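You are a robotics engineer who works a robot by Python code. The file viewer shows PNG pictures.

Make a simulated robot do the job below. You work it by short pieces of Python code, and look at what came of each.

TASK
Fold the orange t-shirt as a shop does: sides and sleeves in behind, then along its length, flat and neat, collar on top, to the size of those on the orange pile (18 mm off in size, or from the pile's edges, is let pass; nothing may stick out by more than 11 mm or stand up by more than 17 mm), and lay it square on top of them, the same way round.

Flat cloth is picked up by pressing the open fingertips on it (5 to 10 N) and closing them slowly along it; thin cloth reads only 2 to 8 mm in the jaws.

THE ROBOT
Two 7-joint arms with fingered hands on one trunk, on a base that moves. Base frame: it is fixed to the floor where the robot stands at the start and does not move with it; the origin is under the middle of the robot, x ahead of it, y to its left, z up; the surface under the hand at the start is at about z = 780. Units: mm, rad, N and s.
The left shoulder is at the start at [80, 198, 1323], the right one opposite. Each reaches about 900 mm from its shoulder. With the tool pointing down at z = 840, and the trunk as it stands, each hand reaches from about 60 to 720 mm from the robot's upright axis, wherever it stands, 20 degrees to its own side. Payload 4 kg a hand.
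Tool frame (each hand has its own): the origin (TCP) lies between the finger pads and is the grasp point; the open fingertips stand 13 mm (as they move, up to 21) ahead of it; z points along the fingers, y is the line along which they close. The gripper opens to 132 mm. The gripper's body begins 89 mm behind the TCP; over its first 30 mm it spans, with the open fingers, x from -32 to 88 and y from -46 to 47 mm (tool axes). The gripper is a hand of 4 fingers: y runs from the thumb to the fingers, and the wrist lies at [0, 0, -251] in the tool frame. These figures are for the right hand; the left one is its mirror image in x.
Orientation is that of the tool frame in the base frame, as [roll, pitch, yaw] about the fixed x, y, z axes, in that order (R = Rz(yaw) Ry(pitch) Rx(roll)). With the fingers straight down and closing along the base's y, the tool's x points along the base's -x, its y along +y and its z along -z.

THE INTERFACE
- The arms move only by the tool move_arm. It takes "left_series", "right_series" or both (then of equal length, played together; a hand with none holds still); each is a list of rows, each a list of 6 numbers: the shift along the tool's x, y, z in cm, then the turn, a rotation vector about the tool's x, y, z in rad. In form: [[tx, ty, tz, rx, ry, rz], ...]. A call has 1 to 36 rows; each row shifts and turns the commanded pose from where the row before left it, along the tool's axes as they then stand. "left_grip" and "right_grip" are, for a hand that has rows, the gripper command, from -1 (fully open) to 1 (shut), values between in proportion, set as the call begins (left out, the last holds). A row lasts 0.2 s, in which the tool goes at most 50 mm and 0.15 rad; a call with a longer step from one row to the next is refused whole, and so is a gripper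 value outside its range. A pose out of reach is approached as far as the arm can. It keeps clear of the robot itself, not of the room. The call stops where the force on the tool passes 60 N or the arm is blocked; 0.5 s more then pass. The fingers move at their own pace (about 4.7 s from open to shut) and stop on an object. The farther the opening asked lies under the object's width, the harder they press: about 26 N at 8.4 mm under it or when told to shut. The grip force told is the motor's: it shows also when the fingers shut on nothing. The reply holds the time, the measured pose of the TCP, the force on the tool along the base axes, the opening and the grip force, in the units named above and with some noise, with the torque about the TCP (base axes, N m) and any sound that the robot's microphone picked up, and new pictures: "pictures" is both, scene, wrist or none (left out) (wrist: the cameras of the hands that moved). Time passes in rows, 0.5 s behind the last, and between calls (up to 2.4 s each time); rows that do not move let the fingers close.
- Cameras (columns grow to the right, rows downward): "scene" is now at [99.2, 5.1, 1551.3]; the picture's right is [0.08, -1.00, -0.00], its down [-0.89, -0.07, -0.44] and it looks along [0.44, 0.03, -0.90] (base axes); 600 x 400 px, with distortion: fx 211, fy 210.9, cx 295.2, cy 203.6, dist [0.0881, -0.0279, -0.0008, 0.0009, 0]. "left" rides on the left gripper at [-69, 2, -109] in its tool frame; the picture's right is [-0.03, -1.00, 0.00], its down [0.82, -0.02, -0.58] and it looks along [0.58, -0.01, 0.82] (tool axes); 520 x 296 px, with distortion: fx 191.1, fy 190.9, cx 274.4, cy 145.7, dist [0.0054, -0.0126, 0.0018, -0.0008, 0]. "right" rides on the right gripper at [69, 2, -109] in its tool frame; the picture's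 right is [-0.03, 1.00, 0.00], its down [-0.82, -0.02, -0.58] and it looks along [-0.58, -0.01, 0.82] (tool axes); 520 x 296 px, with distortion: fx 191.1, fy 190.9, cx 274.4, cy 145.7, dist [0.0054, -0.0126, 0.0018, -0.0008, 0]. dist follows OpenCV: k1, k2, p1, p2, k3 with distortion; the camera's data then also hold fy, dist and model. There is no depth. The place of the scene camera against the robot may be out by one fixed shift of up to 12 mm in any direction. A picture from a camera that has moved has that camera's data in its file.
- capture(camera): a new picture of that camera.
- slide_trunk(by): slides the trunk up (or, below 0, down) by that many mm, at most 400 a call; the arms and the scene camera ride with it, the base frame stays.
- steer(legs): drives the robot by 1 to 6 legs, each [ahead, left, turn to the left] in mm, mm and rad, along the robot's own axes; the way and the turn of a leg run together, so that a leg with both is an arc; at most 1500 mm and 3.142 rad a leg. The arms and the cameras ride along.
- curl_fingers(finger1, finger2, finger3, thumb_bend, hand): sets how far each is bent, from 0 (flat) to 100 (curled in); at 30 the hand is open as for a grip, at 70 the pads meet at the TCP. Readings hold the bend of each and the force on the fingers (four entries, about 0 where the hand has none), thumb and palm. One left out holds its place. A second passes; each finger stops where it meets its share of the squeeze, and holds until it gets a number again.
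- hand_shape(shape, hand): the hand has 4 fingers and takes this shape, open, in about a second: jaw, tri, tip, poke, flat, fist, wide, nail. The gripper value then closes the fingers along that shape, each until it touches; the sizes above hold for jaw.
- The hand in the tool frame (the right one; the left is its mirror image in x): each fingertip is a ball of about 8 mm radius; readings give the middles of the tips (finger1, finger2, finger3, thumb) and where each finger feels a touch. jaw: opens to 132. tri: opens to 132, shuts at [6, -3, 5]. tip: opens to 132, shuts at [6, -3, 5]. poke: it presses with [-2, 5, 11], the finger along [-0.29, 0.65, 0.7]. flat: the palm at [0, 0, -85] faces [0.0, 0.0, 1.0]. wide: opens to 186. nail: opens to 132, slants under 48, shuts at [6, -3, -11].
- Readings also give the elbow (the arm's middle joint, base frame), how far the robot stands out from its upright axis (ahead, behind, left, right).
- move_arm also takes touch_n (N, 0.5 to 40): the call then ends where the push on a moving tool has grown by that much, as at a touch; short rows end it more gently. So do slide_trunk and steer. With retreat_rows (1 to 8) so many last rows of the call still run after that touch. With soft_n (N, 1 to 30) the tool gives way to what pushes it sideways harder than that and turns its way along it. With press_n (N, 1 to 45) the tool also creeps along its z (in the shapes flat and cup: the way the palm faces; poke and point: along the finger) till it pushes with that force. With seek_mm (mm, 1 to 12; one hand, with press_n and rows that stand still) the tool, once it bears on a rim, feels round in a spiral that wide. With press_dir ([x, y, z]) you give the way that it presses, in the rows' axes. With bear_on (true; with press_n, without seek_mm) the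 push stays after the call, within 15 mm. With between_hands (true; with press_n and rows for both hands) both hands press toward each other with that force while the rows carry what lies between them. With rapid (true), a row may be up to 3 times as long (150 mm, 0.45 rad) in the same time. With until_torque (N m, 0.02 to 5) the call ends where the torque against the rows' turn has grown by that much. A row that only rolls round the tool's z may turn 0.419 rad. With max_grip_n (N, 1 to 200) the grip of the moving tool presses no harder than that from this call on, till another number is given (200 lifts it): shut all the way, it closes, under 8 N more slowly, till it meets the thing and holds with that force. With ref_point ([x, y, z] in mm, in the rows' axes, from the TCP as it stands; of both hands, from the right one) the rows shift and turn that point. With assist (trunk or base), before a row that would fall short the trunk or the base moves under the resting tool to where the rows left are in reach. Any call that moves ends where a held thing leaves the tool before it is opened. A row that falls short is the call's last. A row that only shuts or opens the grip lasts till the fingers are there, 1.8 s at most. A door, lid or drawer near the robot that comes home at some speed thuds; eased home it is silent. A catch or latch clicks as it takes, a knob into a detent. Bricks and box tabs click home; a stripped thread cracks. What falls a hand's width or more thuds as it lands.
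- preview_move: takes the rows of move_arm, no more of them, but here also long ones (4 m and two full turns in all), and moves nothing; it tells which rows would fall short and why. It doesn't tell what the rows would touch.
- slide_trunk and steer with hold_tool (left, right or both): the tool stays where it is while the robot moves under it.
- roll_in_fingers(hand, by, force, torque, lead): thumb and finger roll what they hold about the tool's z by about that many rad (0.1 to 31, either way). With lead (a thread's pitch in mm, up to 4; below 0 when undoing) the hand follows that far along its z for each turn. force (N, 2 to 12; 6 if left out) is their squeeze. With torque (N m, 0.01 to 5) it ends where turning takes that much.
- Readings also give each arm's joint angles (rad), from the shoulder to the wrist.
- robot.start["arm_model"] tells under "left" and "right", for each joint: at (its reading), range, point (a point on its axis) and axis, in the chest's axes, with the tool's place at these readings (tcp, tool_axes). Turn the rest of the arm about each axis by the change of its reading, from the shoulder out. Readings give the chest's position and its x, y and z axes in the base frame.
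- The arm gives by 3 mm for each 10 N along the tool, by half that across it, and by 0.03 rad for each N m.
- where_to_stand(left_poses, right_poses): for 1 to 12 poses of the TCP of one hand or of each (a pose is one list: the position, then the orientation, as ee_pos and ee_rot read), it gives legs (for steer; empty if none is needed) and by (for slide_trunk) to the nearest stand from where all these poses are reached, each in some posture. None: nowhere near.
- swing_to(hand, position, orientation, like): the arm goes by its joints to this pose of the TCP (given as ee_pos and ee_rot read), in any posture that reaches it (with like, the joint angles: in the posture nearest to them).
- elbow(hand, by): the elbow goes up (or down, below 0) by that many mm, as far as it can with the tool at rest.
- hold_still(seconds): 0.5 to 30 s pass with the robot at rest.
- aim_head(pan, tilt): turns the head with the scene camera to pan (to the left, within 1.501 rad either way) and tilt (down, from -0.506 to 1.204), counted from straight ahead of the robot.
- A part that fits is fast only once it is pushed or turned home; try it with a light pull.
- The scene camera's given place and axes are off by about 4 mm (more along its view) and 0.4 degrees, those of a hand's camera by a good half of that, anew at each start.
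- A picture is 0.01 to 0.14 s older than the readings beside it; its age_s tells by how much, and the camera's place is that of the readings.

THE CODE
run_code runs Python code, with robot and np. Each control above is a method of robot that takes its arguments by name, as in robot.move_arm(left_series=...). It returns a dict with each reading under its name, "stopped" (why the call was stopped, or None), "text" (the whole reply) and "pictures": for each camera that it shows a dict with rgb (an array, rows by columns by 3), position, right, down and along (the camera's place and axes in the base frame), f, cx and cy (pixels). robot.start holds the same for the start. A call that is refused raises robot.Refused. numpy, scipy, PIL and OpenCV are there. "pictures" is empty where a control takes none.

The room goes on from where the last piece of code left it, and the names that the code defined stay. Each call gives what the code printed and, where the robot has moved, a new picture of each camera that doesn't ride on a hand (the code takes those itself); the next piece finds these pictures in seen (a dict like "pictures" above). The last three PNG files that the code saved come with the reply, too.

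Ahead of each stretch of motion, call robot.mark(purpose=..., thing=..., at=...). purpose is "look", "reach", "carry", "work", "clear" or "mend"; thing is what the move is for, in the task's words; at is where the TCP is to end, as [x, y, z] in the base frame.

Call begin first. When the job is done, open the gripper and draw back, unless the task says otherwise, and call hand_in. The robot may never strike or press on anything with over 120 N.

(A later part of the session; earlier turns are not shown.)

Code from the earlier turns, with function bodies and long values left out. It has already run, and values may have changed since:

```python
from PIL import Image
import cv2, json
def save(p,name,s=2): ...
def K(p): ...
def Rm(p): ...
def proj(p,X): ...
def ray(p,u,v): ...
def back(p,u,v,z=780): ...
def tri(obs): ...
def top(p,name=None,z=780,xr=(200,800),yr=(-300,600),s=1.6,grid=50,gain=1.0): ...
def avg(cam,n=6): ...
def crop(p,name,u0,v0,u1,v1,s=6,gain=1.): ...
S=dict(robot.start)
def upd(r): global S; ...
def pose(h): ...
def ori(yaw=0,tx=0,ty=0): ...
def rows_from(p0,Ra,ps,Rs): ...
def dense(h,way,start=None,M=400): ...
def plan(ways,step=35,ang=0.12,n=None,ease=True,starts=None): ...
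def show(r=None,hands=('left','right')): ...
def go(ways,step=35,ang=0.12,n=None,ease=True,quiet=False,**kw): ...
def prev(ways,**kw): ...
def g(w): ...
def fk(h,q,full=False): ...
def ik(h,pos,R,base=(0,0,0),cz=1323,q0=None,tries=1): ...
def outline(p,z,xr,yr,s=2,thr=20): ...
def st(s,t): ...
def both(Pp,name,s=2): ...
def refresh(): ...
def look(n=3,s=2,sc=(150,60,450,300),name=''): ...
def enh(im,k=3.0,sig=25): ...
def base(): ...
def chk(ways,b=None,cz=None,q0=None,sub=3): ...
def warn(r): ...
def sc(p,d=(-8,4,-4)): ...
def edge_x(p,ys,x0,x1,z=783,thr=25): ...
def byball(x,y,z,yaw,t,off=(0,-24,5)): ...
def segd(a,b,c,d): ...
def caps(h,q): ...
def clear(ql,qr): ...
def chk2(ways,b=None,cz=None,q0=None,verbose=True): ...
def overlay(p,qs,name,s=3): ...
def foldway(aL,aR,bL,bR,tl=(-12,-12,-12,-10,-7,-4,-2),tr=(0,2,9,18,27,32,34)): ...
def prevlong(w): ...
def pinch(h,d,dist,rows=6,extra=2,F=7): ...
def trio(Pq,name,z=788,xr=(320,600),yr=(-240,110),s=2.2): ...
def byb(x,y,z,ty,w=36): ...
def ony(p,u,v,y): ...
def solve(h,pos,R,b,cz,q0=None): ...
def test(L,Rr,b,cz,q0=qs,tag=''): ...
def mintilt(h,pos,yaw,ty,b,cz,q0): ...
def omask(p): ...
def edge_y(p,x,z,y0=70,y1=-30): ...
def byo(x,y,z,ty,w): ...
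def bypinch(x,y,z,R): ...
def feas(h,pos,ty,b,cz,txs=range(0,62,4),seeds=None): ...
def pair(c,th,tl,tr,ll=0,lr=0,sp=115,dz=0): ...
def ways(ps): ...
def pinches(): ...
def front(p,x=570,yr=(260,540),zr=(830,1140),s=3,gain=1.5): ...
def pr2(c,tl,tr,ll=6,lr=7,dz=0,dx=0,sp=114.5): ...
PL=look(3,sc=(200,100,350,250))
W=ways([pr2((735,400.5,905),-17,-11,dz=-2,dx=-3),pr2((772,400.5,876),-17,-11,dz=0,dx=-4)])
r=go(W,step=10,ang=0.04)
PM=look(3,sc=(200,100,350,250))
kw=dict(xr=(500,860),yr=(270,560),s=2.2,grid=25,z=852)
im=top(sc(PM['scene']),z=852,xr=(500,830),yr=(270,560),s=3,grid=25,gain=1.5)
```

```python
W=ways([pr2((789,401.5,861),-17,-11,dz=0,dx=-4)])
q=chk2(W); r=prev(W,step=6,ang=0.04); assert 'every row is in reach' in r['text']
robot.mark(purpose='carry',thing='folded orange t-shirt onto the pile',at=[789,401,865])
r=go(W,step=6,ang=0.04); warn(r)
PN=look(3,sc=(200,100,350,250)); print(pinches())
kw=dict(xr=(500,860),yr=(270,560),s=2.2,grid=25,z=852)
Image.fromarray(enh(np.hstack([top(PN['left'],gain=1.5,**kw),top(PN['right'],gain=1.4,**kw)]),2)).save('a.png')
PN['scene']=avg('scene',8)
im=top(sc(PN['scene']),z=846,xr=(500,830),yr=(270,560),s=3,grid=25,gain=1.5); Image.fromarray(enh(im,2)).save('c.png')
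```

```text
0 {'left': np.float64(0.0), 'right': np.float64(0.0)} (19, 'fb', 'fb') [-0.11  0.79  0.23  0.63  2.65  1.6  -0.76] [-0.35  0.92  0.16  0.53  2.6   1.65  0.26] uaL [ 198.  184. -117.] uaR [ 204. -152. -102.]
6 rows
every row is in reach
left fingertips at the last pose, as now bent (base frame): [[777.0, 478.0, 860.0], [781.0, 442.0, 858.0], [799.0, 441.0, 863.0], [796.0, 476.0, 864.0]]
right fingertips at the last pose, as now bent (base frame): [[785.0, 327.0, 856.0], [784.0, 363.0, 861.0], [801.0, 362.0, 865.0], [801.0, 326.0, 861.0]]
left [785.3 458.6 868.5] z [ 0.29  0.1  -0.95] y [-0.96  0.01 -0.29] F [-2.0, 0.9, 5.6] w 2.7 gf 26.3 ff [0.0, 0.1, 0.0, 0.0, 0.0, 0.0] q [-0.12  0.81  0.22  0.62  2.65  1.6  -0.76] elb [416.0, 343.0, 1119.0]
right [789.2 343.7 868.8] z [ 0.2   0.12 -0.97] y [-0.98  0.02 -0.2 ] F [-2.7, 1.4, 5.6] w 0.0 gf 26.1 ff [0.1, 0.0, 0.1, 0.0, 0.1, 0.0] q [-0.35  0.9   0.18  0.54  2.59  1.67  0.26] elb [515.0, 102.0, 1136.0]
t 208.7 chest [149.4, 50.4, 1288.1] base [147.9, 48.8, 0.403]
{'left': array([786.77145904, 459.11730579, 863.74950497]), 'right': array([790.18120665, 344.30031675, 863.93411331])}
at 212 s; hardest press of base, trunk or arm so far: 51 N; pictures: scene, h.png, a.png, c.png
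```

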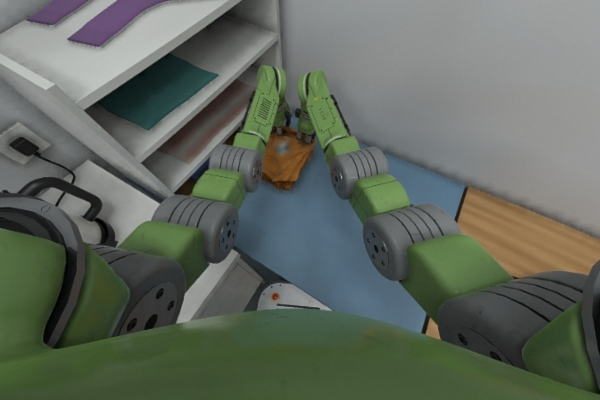

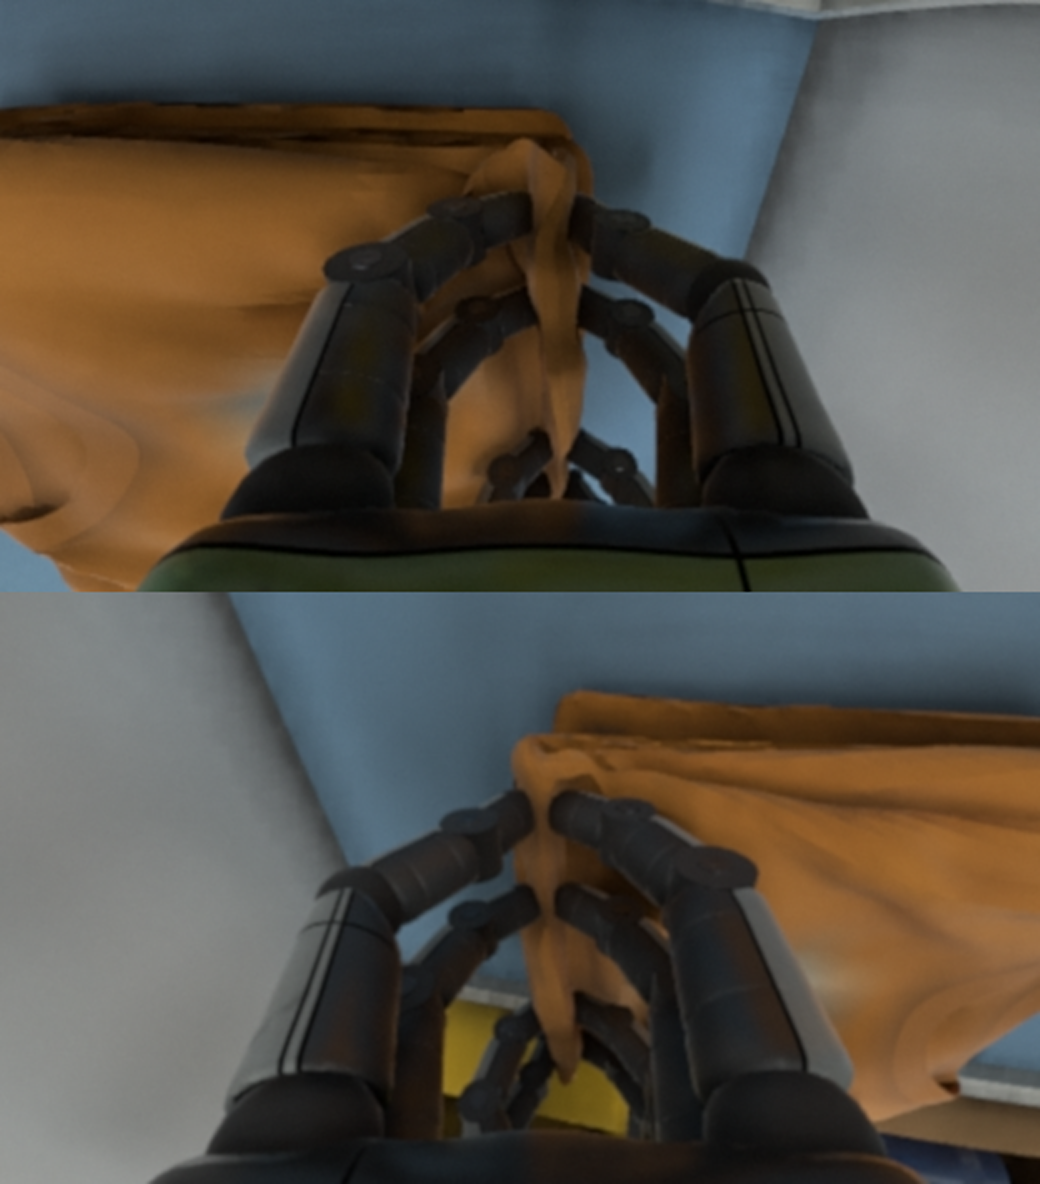

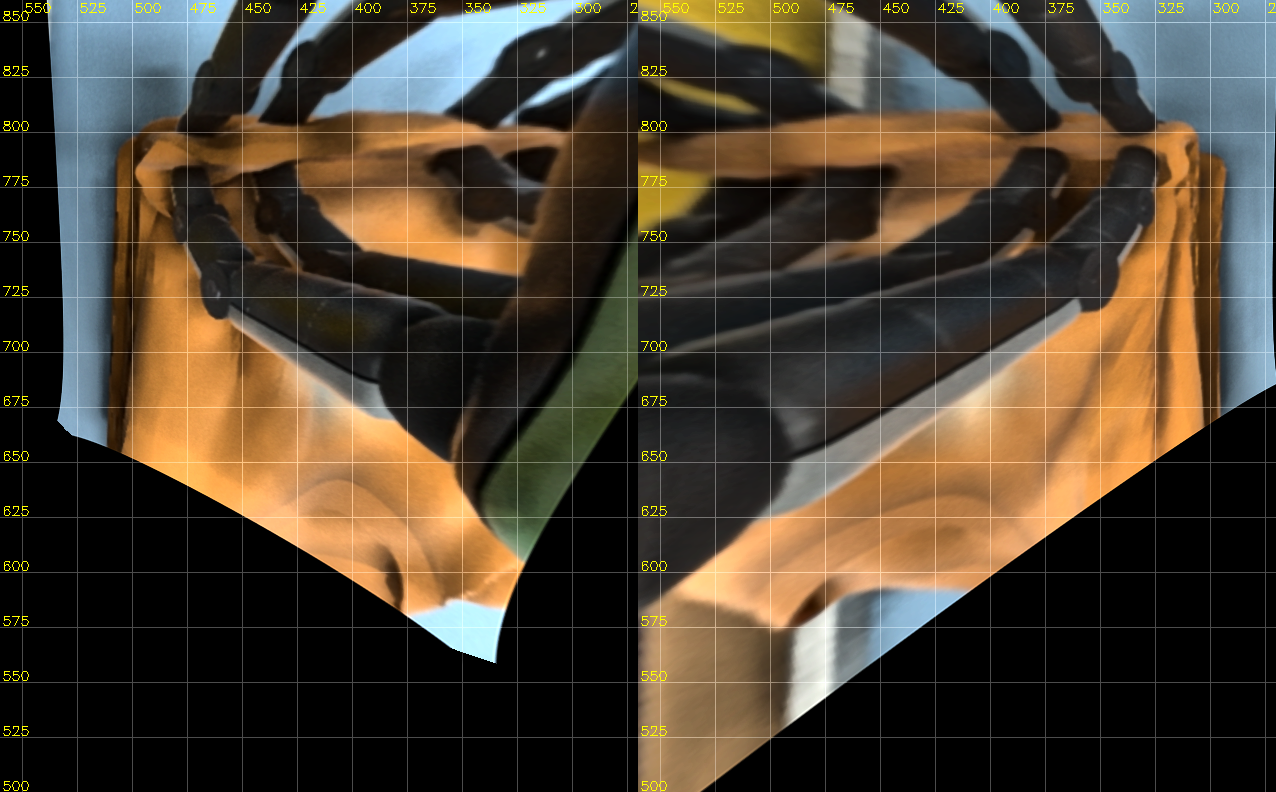

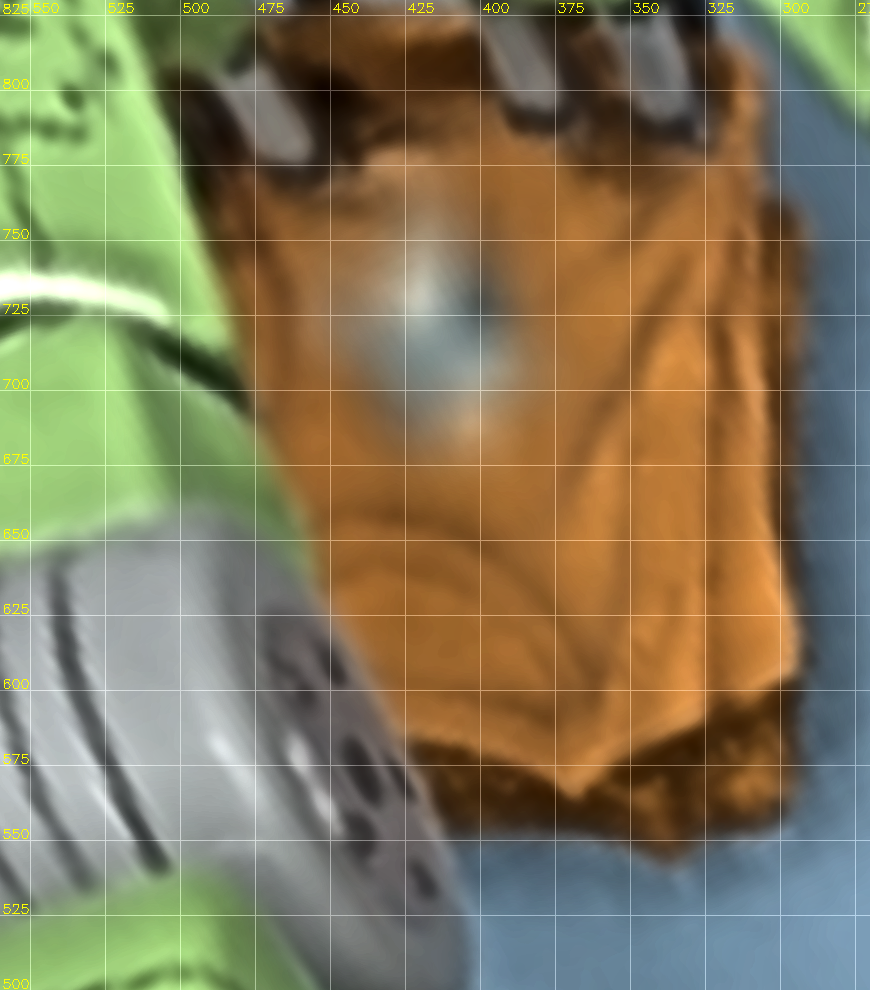

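```python
W={}
for h in ('left','right'):
    p_,R_=pose(h); W[h]=[(p_+R_.apply([0,-17,0])+[2,0,7],R_)]
    print(h,W[h][0][0].round())
q=chk2(W); r=prev(W,n=7,ease=False); assert 'every row is in reach' in r['text']
robot.mark(purpose='clear',thing='let go of the orange t-shirt',at=[805,401,880])
r=go(W,n=7,ease=False,left_grip=g(34),right_grip=g(34)); warn(r)
PO=look(3,sc=(200,100,350,250))
for h in ('left','right'):
    p_,R_=pose(h); print([(p_+R_.apply(t)).round(1) for t in S[h+'_fingertips']])
kw=dict(xr=(600,880),yr=(270,560),s=2.4,grid=25,z=852)
Image.fromarray(enh(np.hstack([top(PO['left'],gain=1.5,**kw),top(PO['right'],gain=1.4,**kw)]),2)).save('a.png')
```

```text
left [804. 458. 881.]
right [808. 343. 879.]
0 {'left': np.float64(0.0), 'right': np.float64(0.0)} (19, 'fb', 'fb') [-0.12  0.96  0.13  0.51  2.68  1.53 -0.72] [-0.33  1.06  0.05  0.43  2.63  1.58  0.28] uaL [215. 181. -96.] uaR [ 218. -150.  -81.]
7 rows
every row is in reach
left fingertips at the last pose, as now bent (base frame): [[796.0, 477.0, 872.0], [800.0, 441.0, 870.0], [817.0, 441.0, 875.0], [815.0, 476.0, 877.0]]
right fingertips at the last pose, as now bent (base frame): [[804.0, 327.0, 867.0], [802.0, 362.0, 871.0], [820.0, 362.0, 875.0], [820.0, 325.0, 871.0]]
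left [804.6 459.2 878.1] z [ 0.29  0.11 -0.95] y [-0.96  0.02 -0.29] F [0.1, 1.4, 0.2] w 34.2 gf 0.1 ff [0.0, 0.0, 0.0, 0.1, 0.0, 0.0] q [-0.13  0.95  0.14  0.52  2.67  1.53 -0.73] elb [433.0, 346.0, 1145.0]
right [809.8 343.8 876.1] z [ 0.2   0.12 -0.97] y [-0.98  0.01 -0.2 ] F [-0.7, 0.8, -2.6] w 33.4 gf 0.1 ff [0.0, 0.0, 0.0, 0.0, 0.0, 0.0] q [-0.33  1.03  0.09  0.45  2.62  1.6   0.26] elb [530.0, 107.0, 1160.0]
t 214.2 chest [152.4, 51.3, 1288.0] base [148.0, 48.8, 0.401]
[array([782.2, 478. , 867.9]), array([783.4, 442.7, 864.2]), array([830.6, 441.9, 878.9]), array([830.2, 476.5, 882.6])]
[array([787.7, 326.1, 862.6]), array([786.2, 362.3, 868.9]), array([836.3, 361.9, 879. ]), array([835.4, 325.8, 874. ])]
at 214 s; hardest press of base, trunk or arm so far: 51 N; pictures: scene, h.png, c.png, a.png
```

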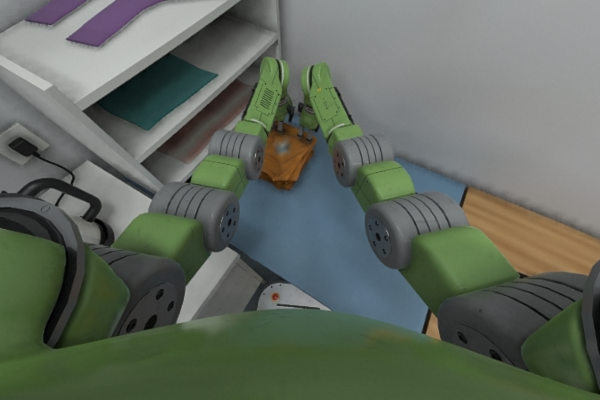

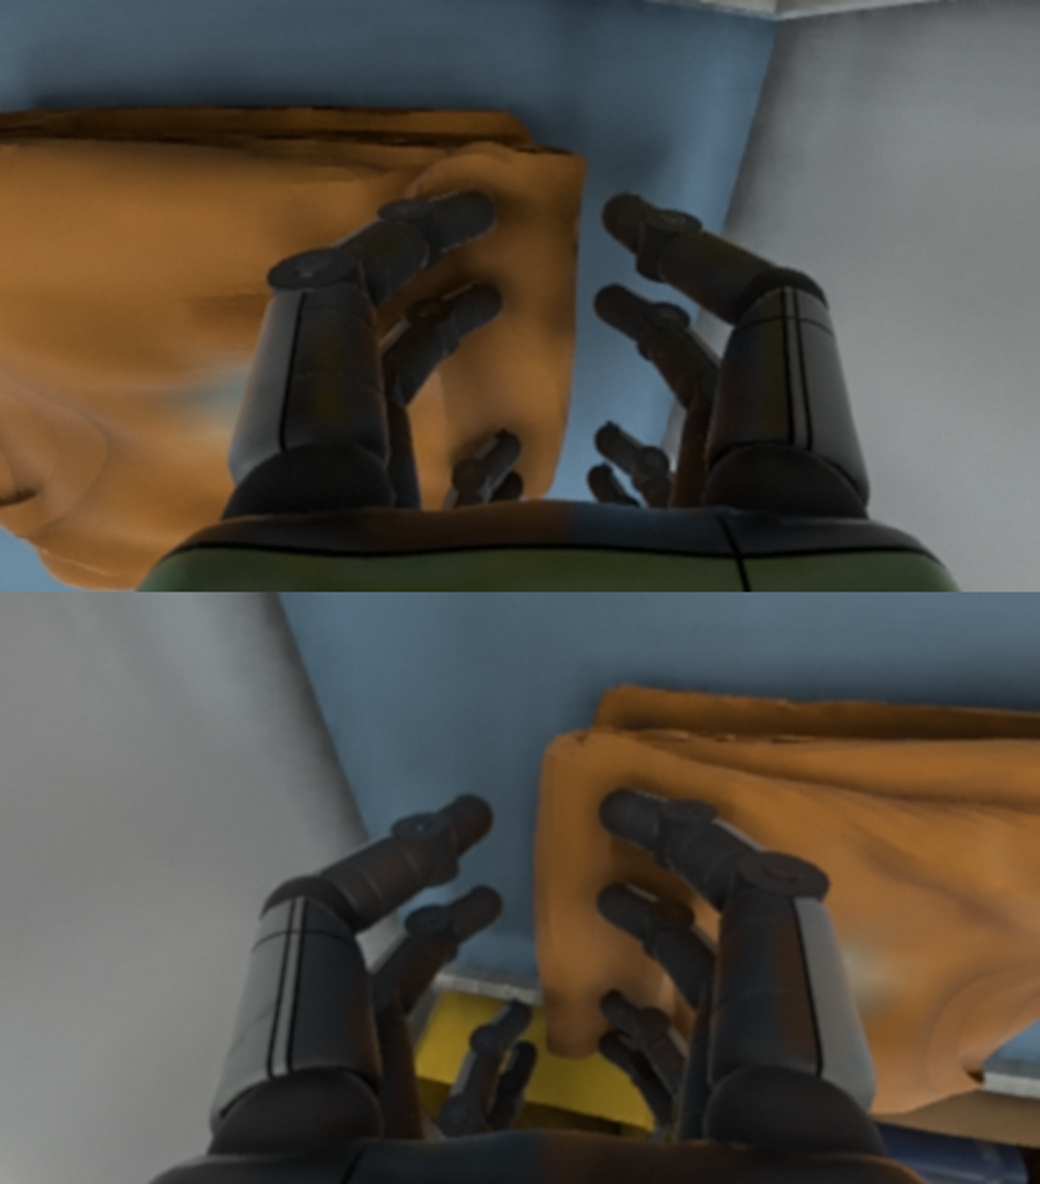

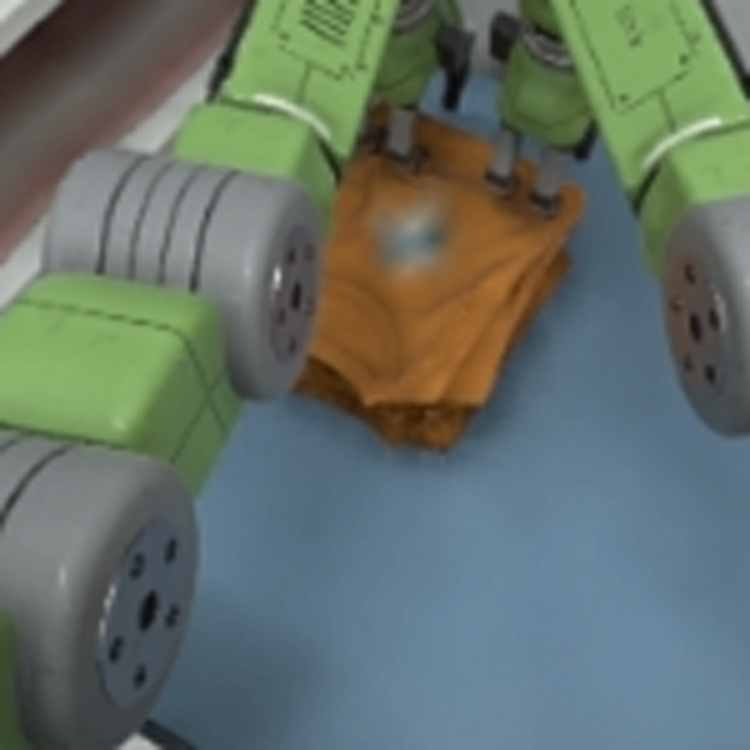

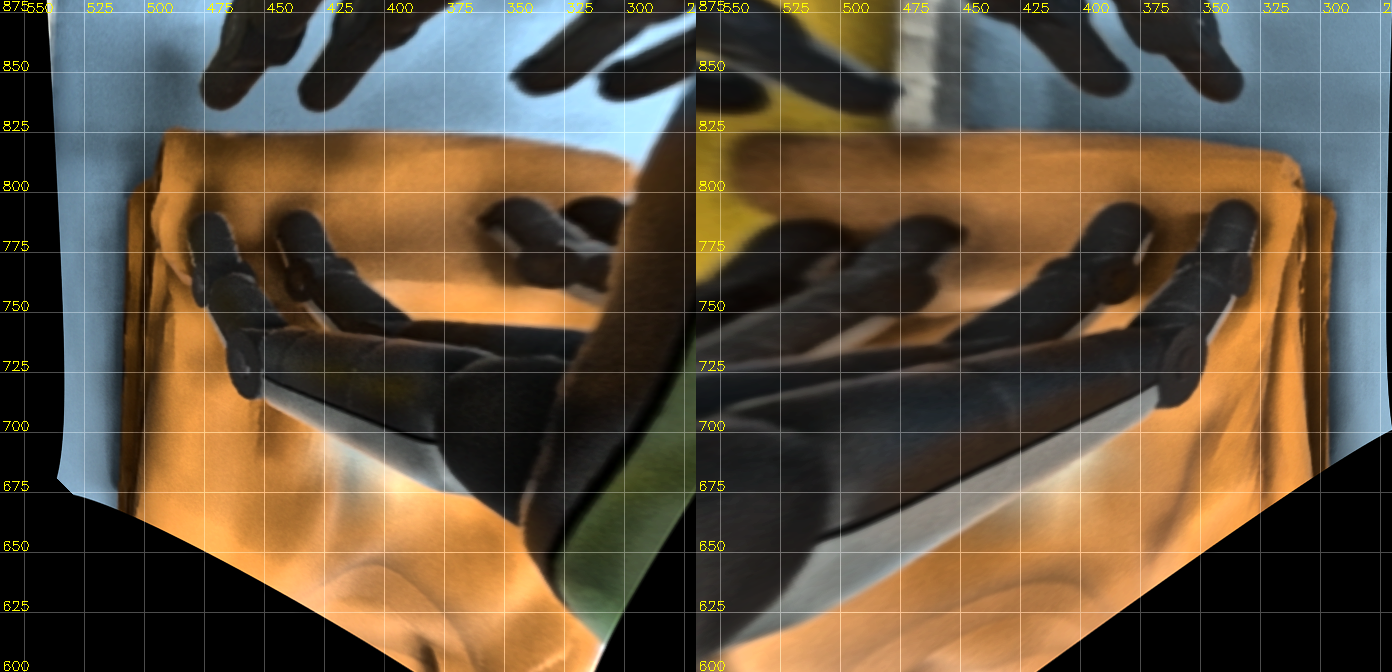

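```python
W={'left':[((800,458,905),ori(90,17,6)),((755,455,955),ori(90,14,7)),((690,450,975),ori(90,8,8))],
   'right':[((805,343,903),ori(90,11,7)),((760,338,950),ori(90,9,7)),((690,325,965),ori(90,4,6))]}
print(pose('left')[1].as_matrix().round(2)); print(ori(90,17,6).as_matrix().round(2))
q=chk2(W); r=prev(W,step=25,ang=0.08); assert 'every row is in reach' in r['text']
robot.mark(purpose='clear',thing='orange t-shirt on the pile',at=[690,325,965])
r=go(W,step=25,ang=0.08); warn(r)
PP=look(4,sc=(200,100,350,250))
kw=dict(xr=(530,860),yr=(270,560),s=2.4,grid=25,z=855)
Image.fromarray(enh(np.hstack([top(PP['left'],gain=1.5,**kw),top(PP['right'],gain=1.4,**kw)]),2)).save('a.png')
```

```text
[[ 0.02 -0.96  0.29]
 [-0.99  0.02  0.11]
 [-0.11 -0.29 -0.95]]
[[ 0.02 -0.96  0.29]
 [-0.99  0.02  0.1 ]
 [-0.1  -0.29 -0.95]]
0 {'left': np.float64(0.0), 'right': np.float64(0.0)} (19, 'fb', 'fb') [-0.12  0.87  0.25  0.58  2.62  1.66 -0.78] [-0.34  0.97  0.19  0.5   2.58  1.71  0.21] uaL [ 207.  182. -108.] uaR [ 210. -152.  -94.]
1 {'left': np.float64(0.0), 'right': np.float64(0.0)} (16, 'fb', 'fb') [-0.12  0.64  0.56  0.71  2.42  2.02 -0.97] [-0.37  0.72  0.51  0.64  2.43  2.06  0.07] uaL [ 179.  186. -134.] uaR [ 183. -157. -125.]
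2 {'left': np.float64(0.0), 'right': np.float64(0.0)} (12, 'fb', 'fb') [-0.11  0.41  0.89  0.71  2.19  2.32 -1.18] [-0.42  0.48  0.8   0.69  2.29  2.35 -0.05] uaL [ 145.  190. -154.] uaR [ 150. -166. -148.]
10 rows
every row is in reach
left fingertips at the last pose, as now bent (base frame): [[665.0, 468.0, 969.0], [665.0, 433.0, 964.0], [716.0, 432.0, 971.0], [715.0, 468.0, 976.0]]
right fingertips at the last pose, as now bent (base frame): [[665.0, 308.0, 956.0], [665.0, 343.0, 960.0], [716.0, 343.0, 964.0], [715.0, 307.0, 960.0]]
left [688.3 449.3 975. ] z [ 0.15  0.14 -0.98] y [-0.99  0.02 -0.14] F [-0.7, 0.6, -0.4] w 34.2 gf 0.0 ff [0.1, 0.0, 0.0, 0.0, 0.0, 0.0] q [-0.12  0.42  0.84  0.78  2.16  2.36 -1.21] elb [372.0, 330.0, 1118.0]
right [689.5 325.  965.3] z [ 0.07  0.1  -0.99] y [-1.    0.   -0.07] F [-0.7, 0.3, 1.2] w 33.8 gf 0.0 ff [0.1, 0.1, 0.0, 0.1, 0.0, 0.0] q [-0.41  0.49  0.77  0.74  2.26  2.39 -0.07] elb [470.0, 82.0, 1123.0]
t 217.4 chest [151.5, 51.0, 1288.0] base [148.0, 48.8, 0.401]
at 217 s; hardest press of base, trunk or arm so far: 51 N; pictures: scene, h.png, c.png, a.png
```

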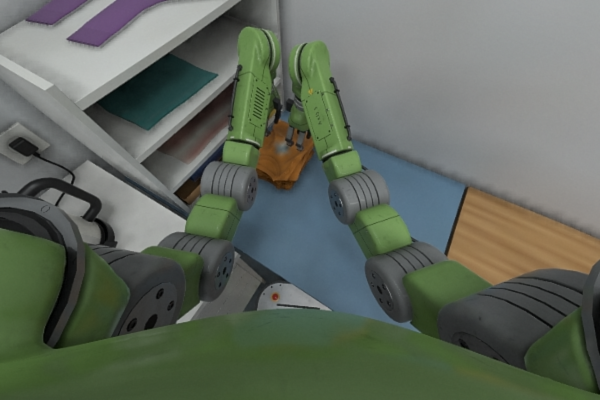

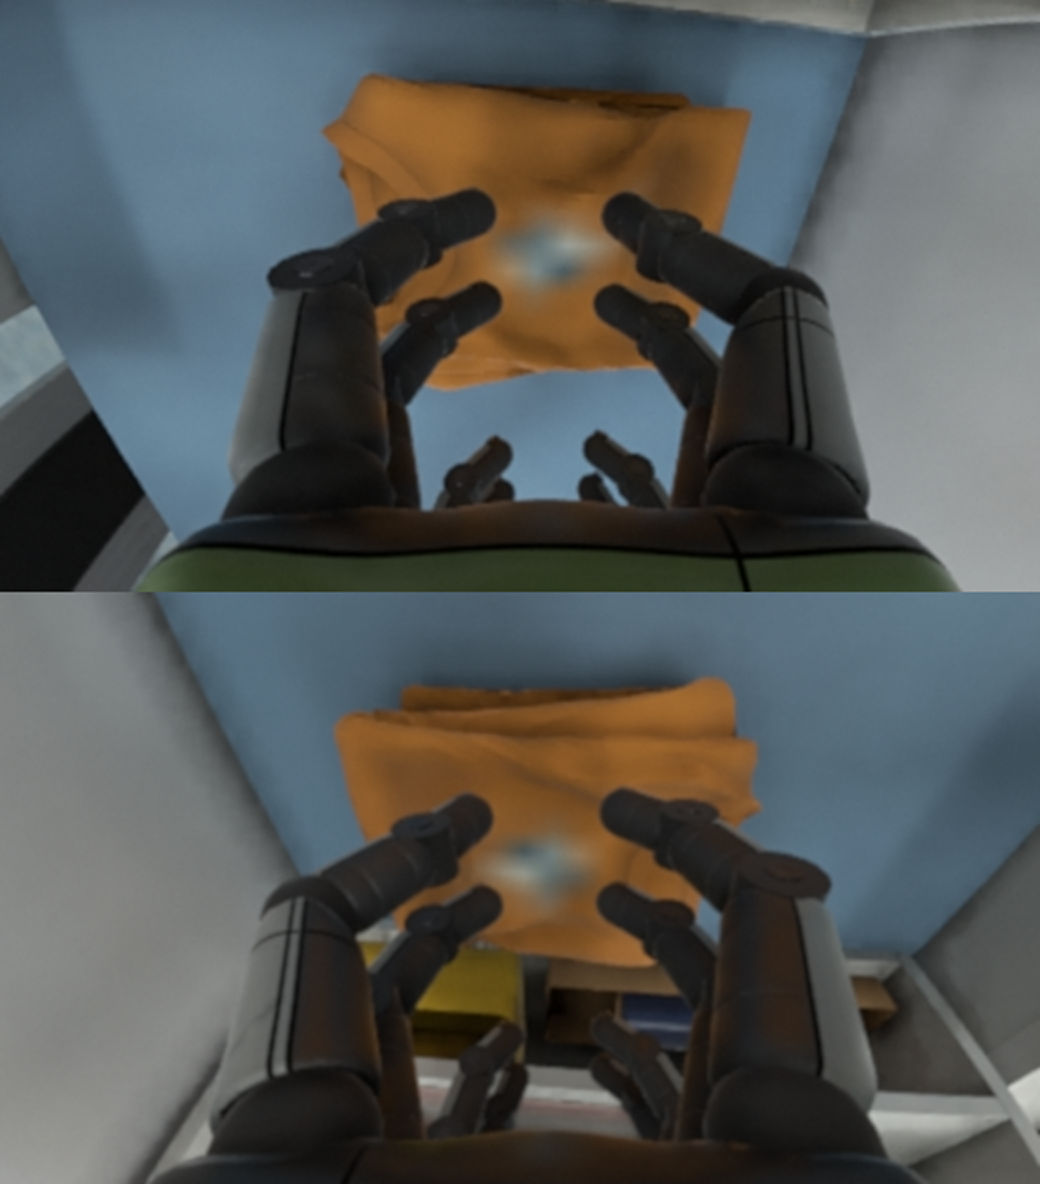

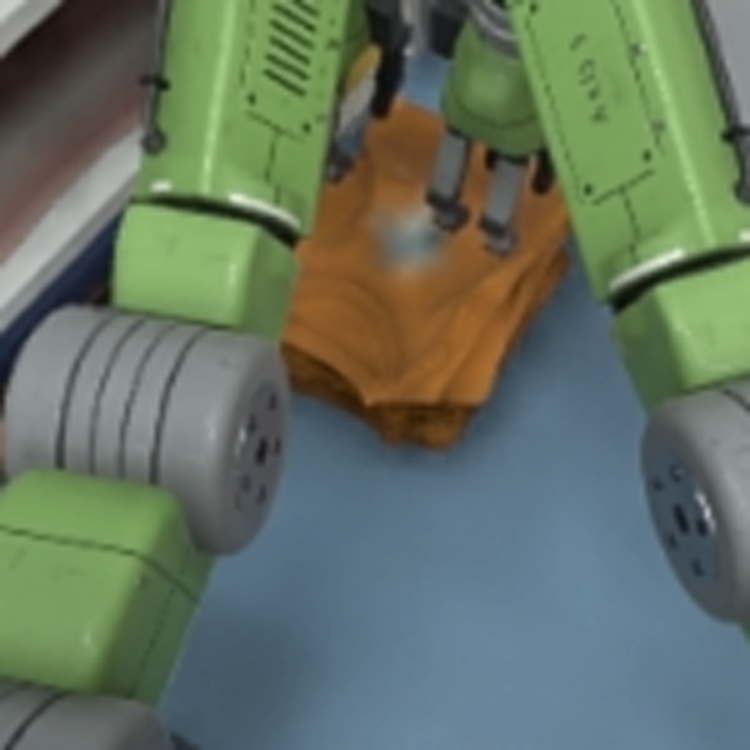

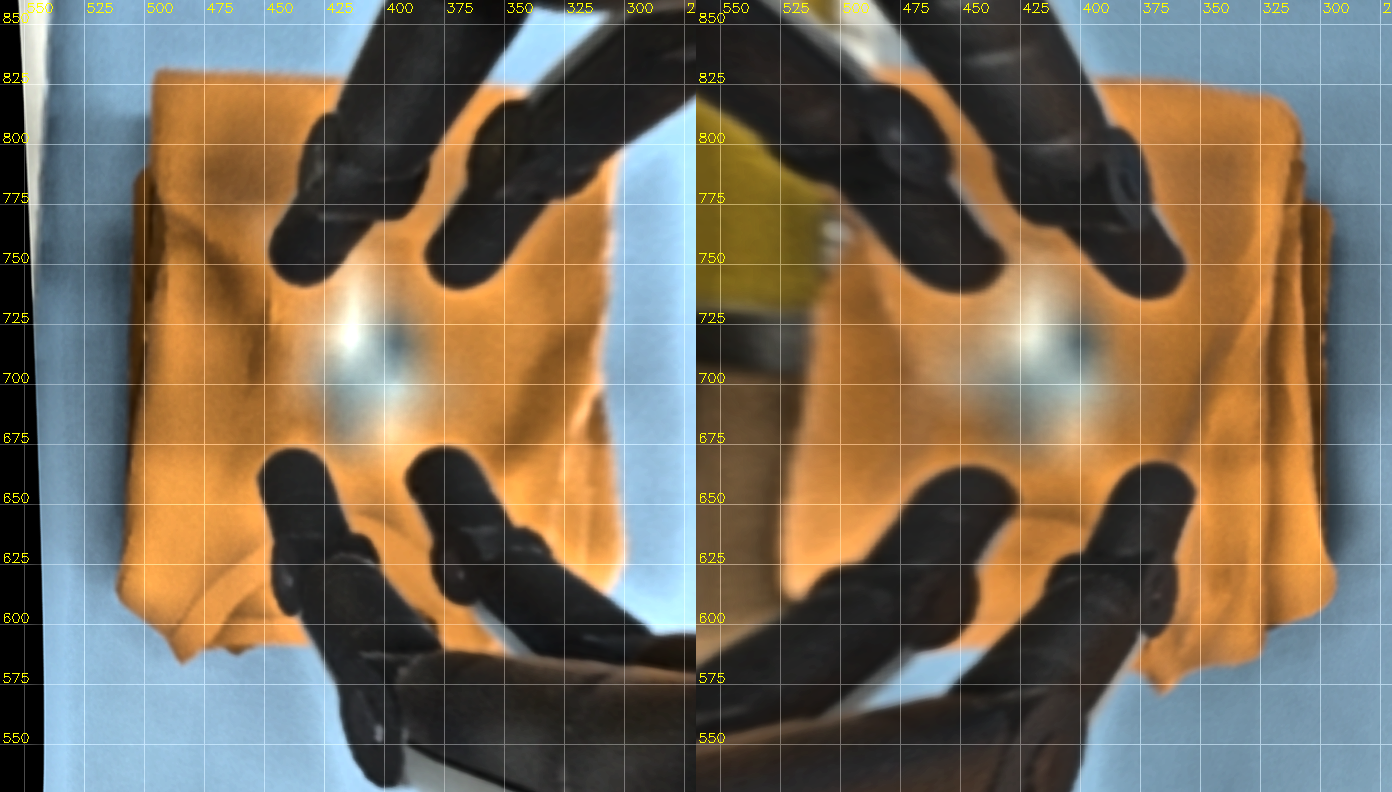

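```python
PP['scene']=avg('scene',8)
def px(p,x,y,z): 
    u=proj(p,np.array([[x,y,z]],float))[0]; return (p,u[0],u[1])
im=top(sc(PP['scene']),z=855,xr=(530,860),yr=(270,560),s=3,grid=25,gain=1.5); Image.fromarray(enh(im,2)).save('c.png')
a=cv2.resize(PP['left']['rgb'][25:205,150:385],None,fx=5,fy=5,interpolation=cv2.INTER_CUBIC)
Image.fromarray(enh(np.clip(a*1.6,0,255).astype(np.uint8),3)).save('a.png')
b_=cv2.resize(PP['right']['rgb'][30:200,155:390],None,fx=5,fy=5,interpolation=cv2.INTER_CUBIC)
Image.fromarray(enh(np.clip(b_*1.5,0,255).astype(np.uint8),3)).save('b.png')
print(PP['left']['position'],PP['right']['position'],sc(PP['scene'])['position'])
```

```text
[ 670.9  502.4 1090.7] [ 681.2  244.4 1065.6] [ 232.1   99.  1512.3]
at 217 s; hardest press of base, trunk or arm so far: 51 N; pictures: c.png, a.png, b.png
```

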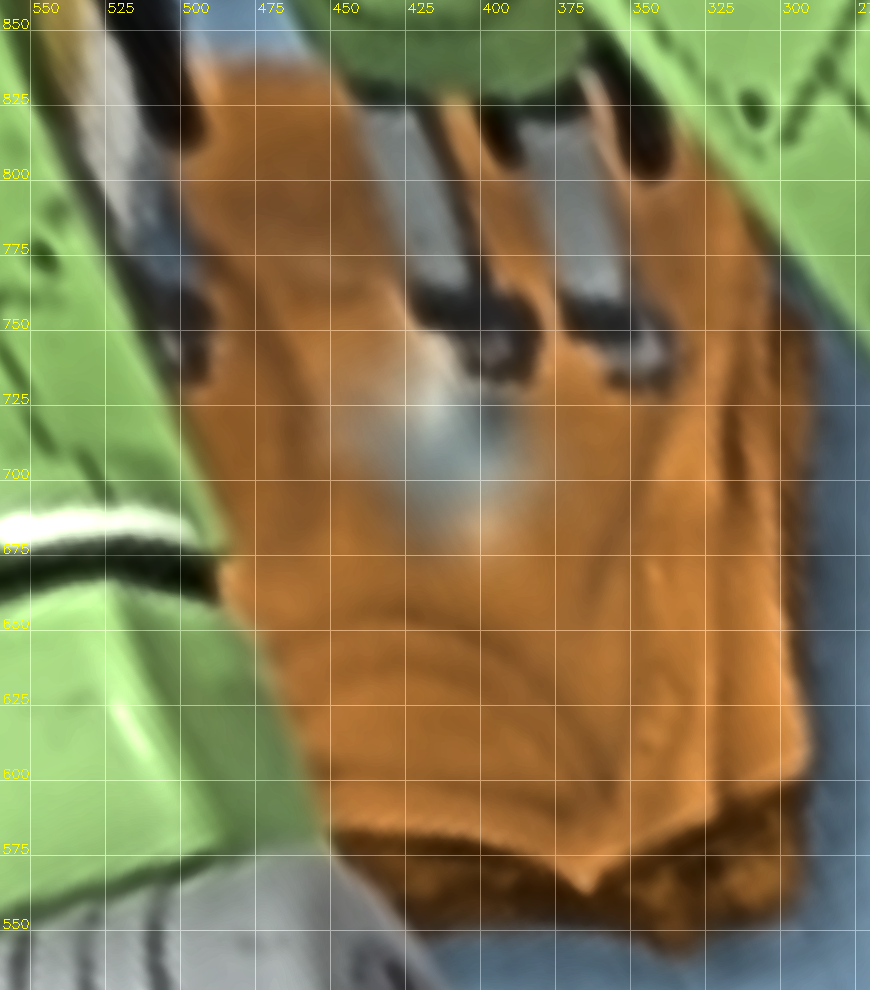

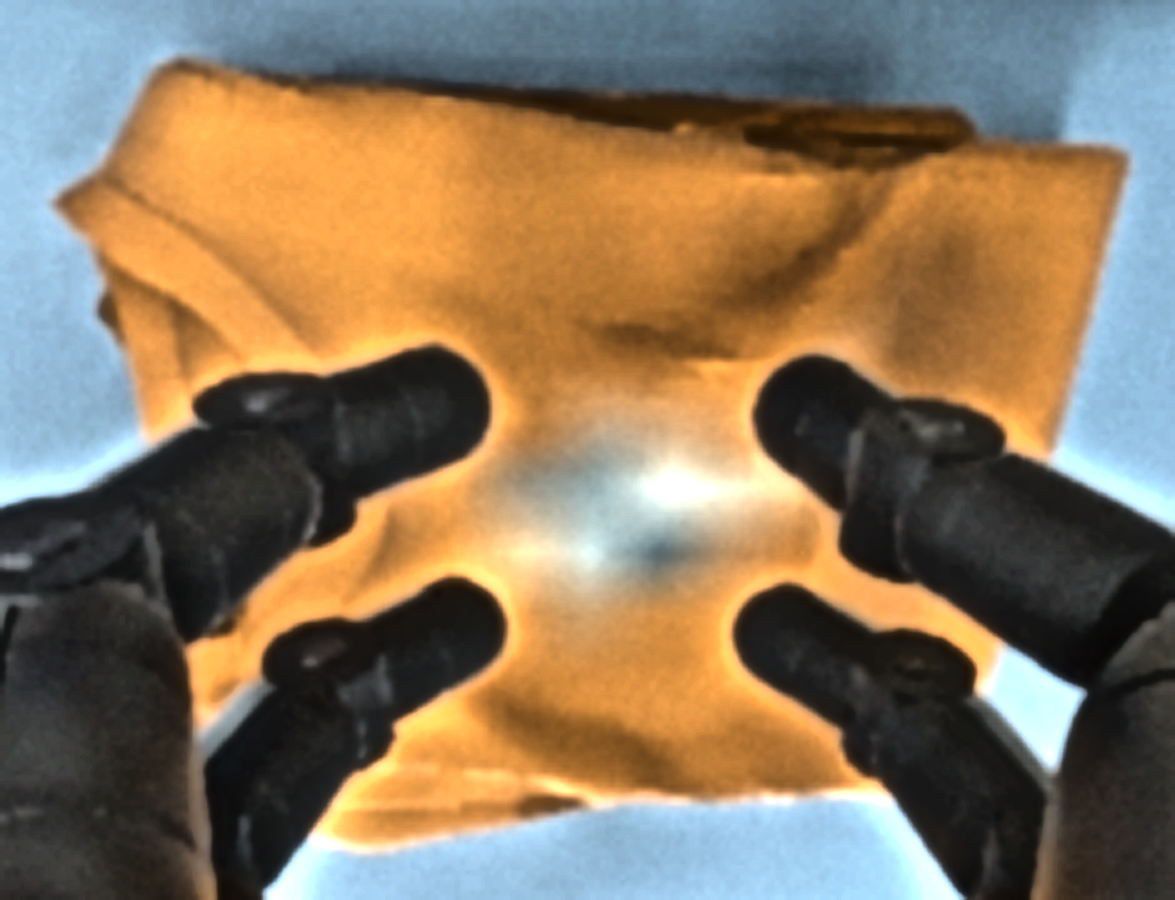

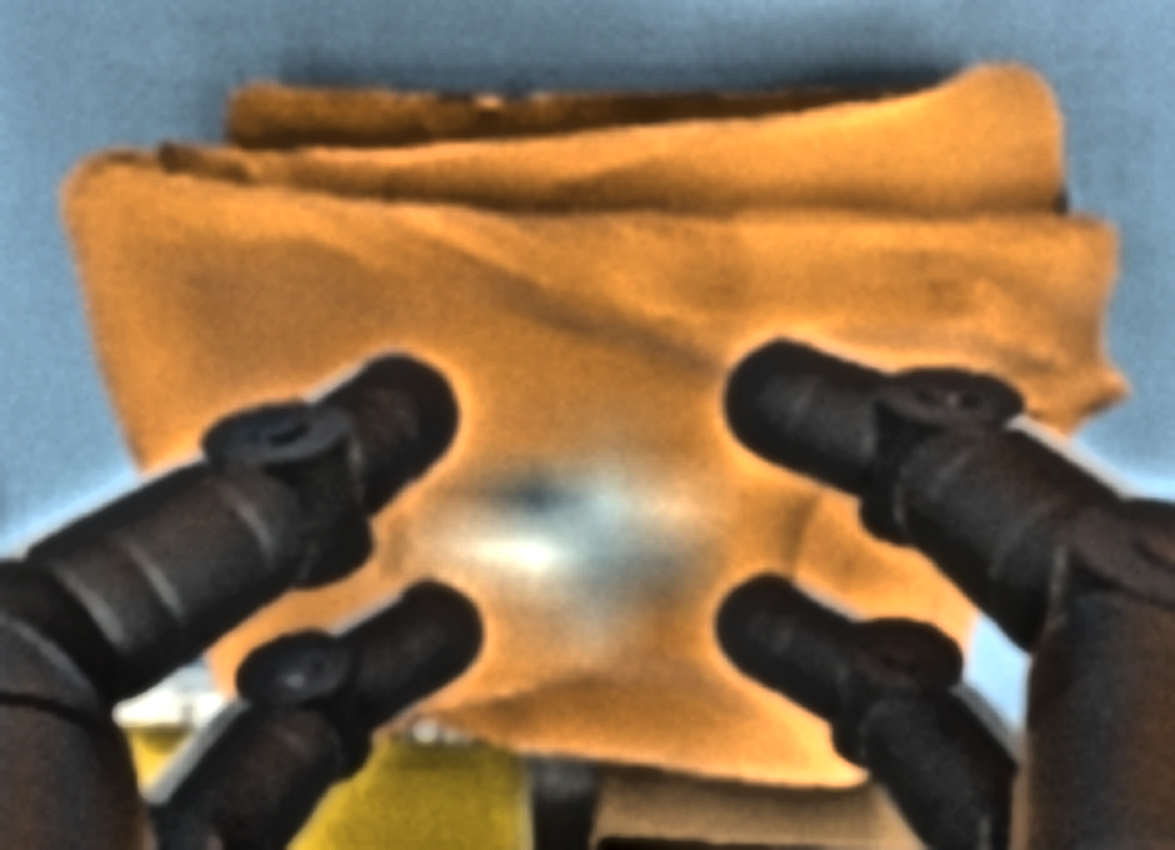

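```python
def two(x,yo,zo,yi,zi):
    """right hand, closing along y: outer (-y) balls at (yo,zo), inner at (yi,zi) -> pose, opening"""
    ty=np.degrees(np.arctan2(zi-zo,yi-yo)); R=ori(0,0,ty); w=np.hypot(yi-yo,zi-zo)-16
    return (np.array([x,(yo+yi)/2,(zo+zi)/2])-R.apply([0,0,5]),R),w
T,w=two(622,284,845,354,863); print(T[0],w)
W={'right':[((645,318,935),ori(35,1,11)),(T[0]+[0,0,25],T[1]),T]}
q=chk2({'left':[pose('left')]*3,'right':W['right']}); r=prev(W,step=22,ang=0.13); assert 'every row is in reach' in r['text']
robot.mark(purpose='reach',thing='near right side of the orange t-shirt, to square it',at=list(T[0].round()))
r=go(W,step=22,ang=0.13,right_grip=g(w)); warn(r)
PQ=look(4,sc=(220,110,340,230))
p_,R_=pose('right'); print([(p_+R_.apply(t)).round(1) for t in S['right_fingertips']])
crop(PQ['right'],'a.png',170,30,420,260,5,1.5)
```

```text
[622.         317.7547948  858.84246466] 56.27724399837061
0 {'left': np.float64(0.0), 'right': np.float64(0.0)} (32, 'fb', 'fb') [-0.11  0.41  0.84  0.78  2.17  2.36 -1.21] [-0.43  0.33  0.66  1.06  2.32  2.45  0.89] uaL [ 146.  190. -154.] uaR [ 129. -175. -158.]
1 {'left': np.float64(0.0), 'right': np.float64(0.0)} (49, 'fb', 'fb') [-0.11  0.41  0.84  0.78  2.17  2.36 -1.21] [-0.44  0.26  0.52  1.23  2.48  2.28  1.64] uaL [ 146.  190. -154.] uaR [ 118. -179. -162.]
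2 {'left': np.float64(0.0), 'right': np.float64(0.0)} (57, 'fb', 'fb') [-0.11  0.41  0.84  0.78  2.17  2.36 -1.21] [-0.44  0.26  0.46  1.22  2.54  2.19  1.69] uaL [ 146.  190. -154.] uaR [ 118. -179. -162.]
18 rows
every row is in reach
right fingertips at the last pose, as now bent (base frame): [[604.0, 343.0, 859.0], [640.0, 343.0, 860.0], [640.0, 294.0, 847.0], [604.0, 295.0, 847.0]]
right [621.7 317.4 858.8] z [ 0.    0.25 -0.97] y [0.   0.97 0.25] F [-1.8, 0.8, 0.5] w 55.5 gf 0.1 ff [0.0, 0.0, 0.1, 0.1, 0.0, 0.0] q [-0.43  0.28  0.41  1.28  2.53  2.21  1.67] elb [421.0, 34.0, 1020.0]
t 221.4 chest [151.2, 50.8, 1288.0] base [148.0, 48.8, 0.401]
[array([603.9, 353.9, 862. ]), array([639.8, 353.1, 862.9]), array([640. , 283.7, 844.7]), array([603.1, 283.9, 844.9])]
at 221 s; hardest press of base, trunk or arm so far: 51 N; pictures: scene, h.png, c.png, a.png
```

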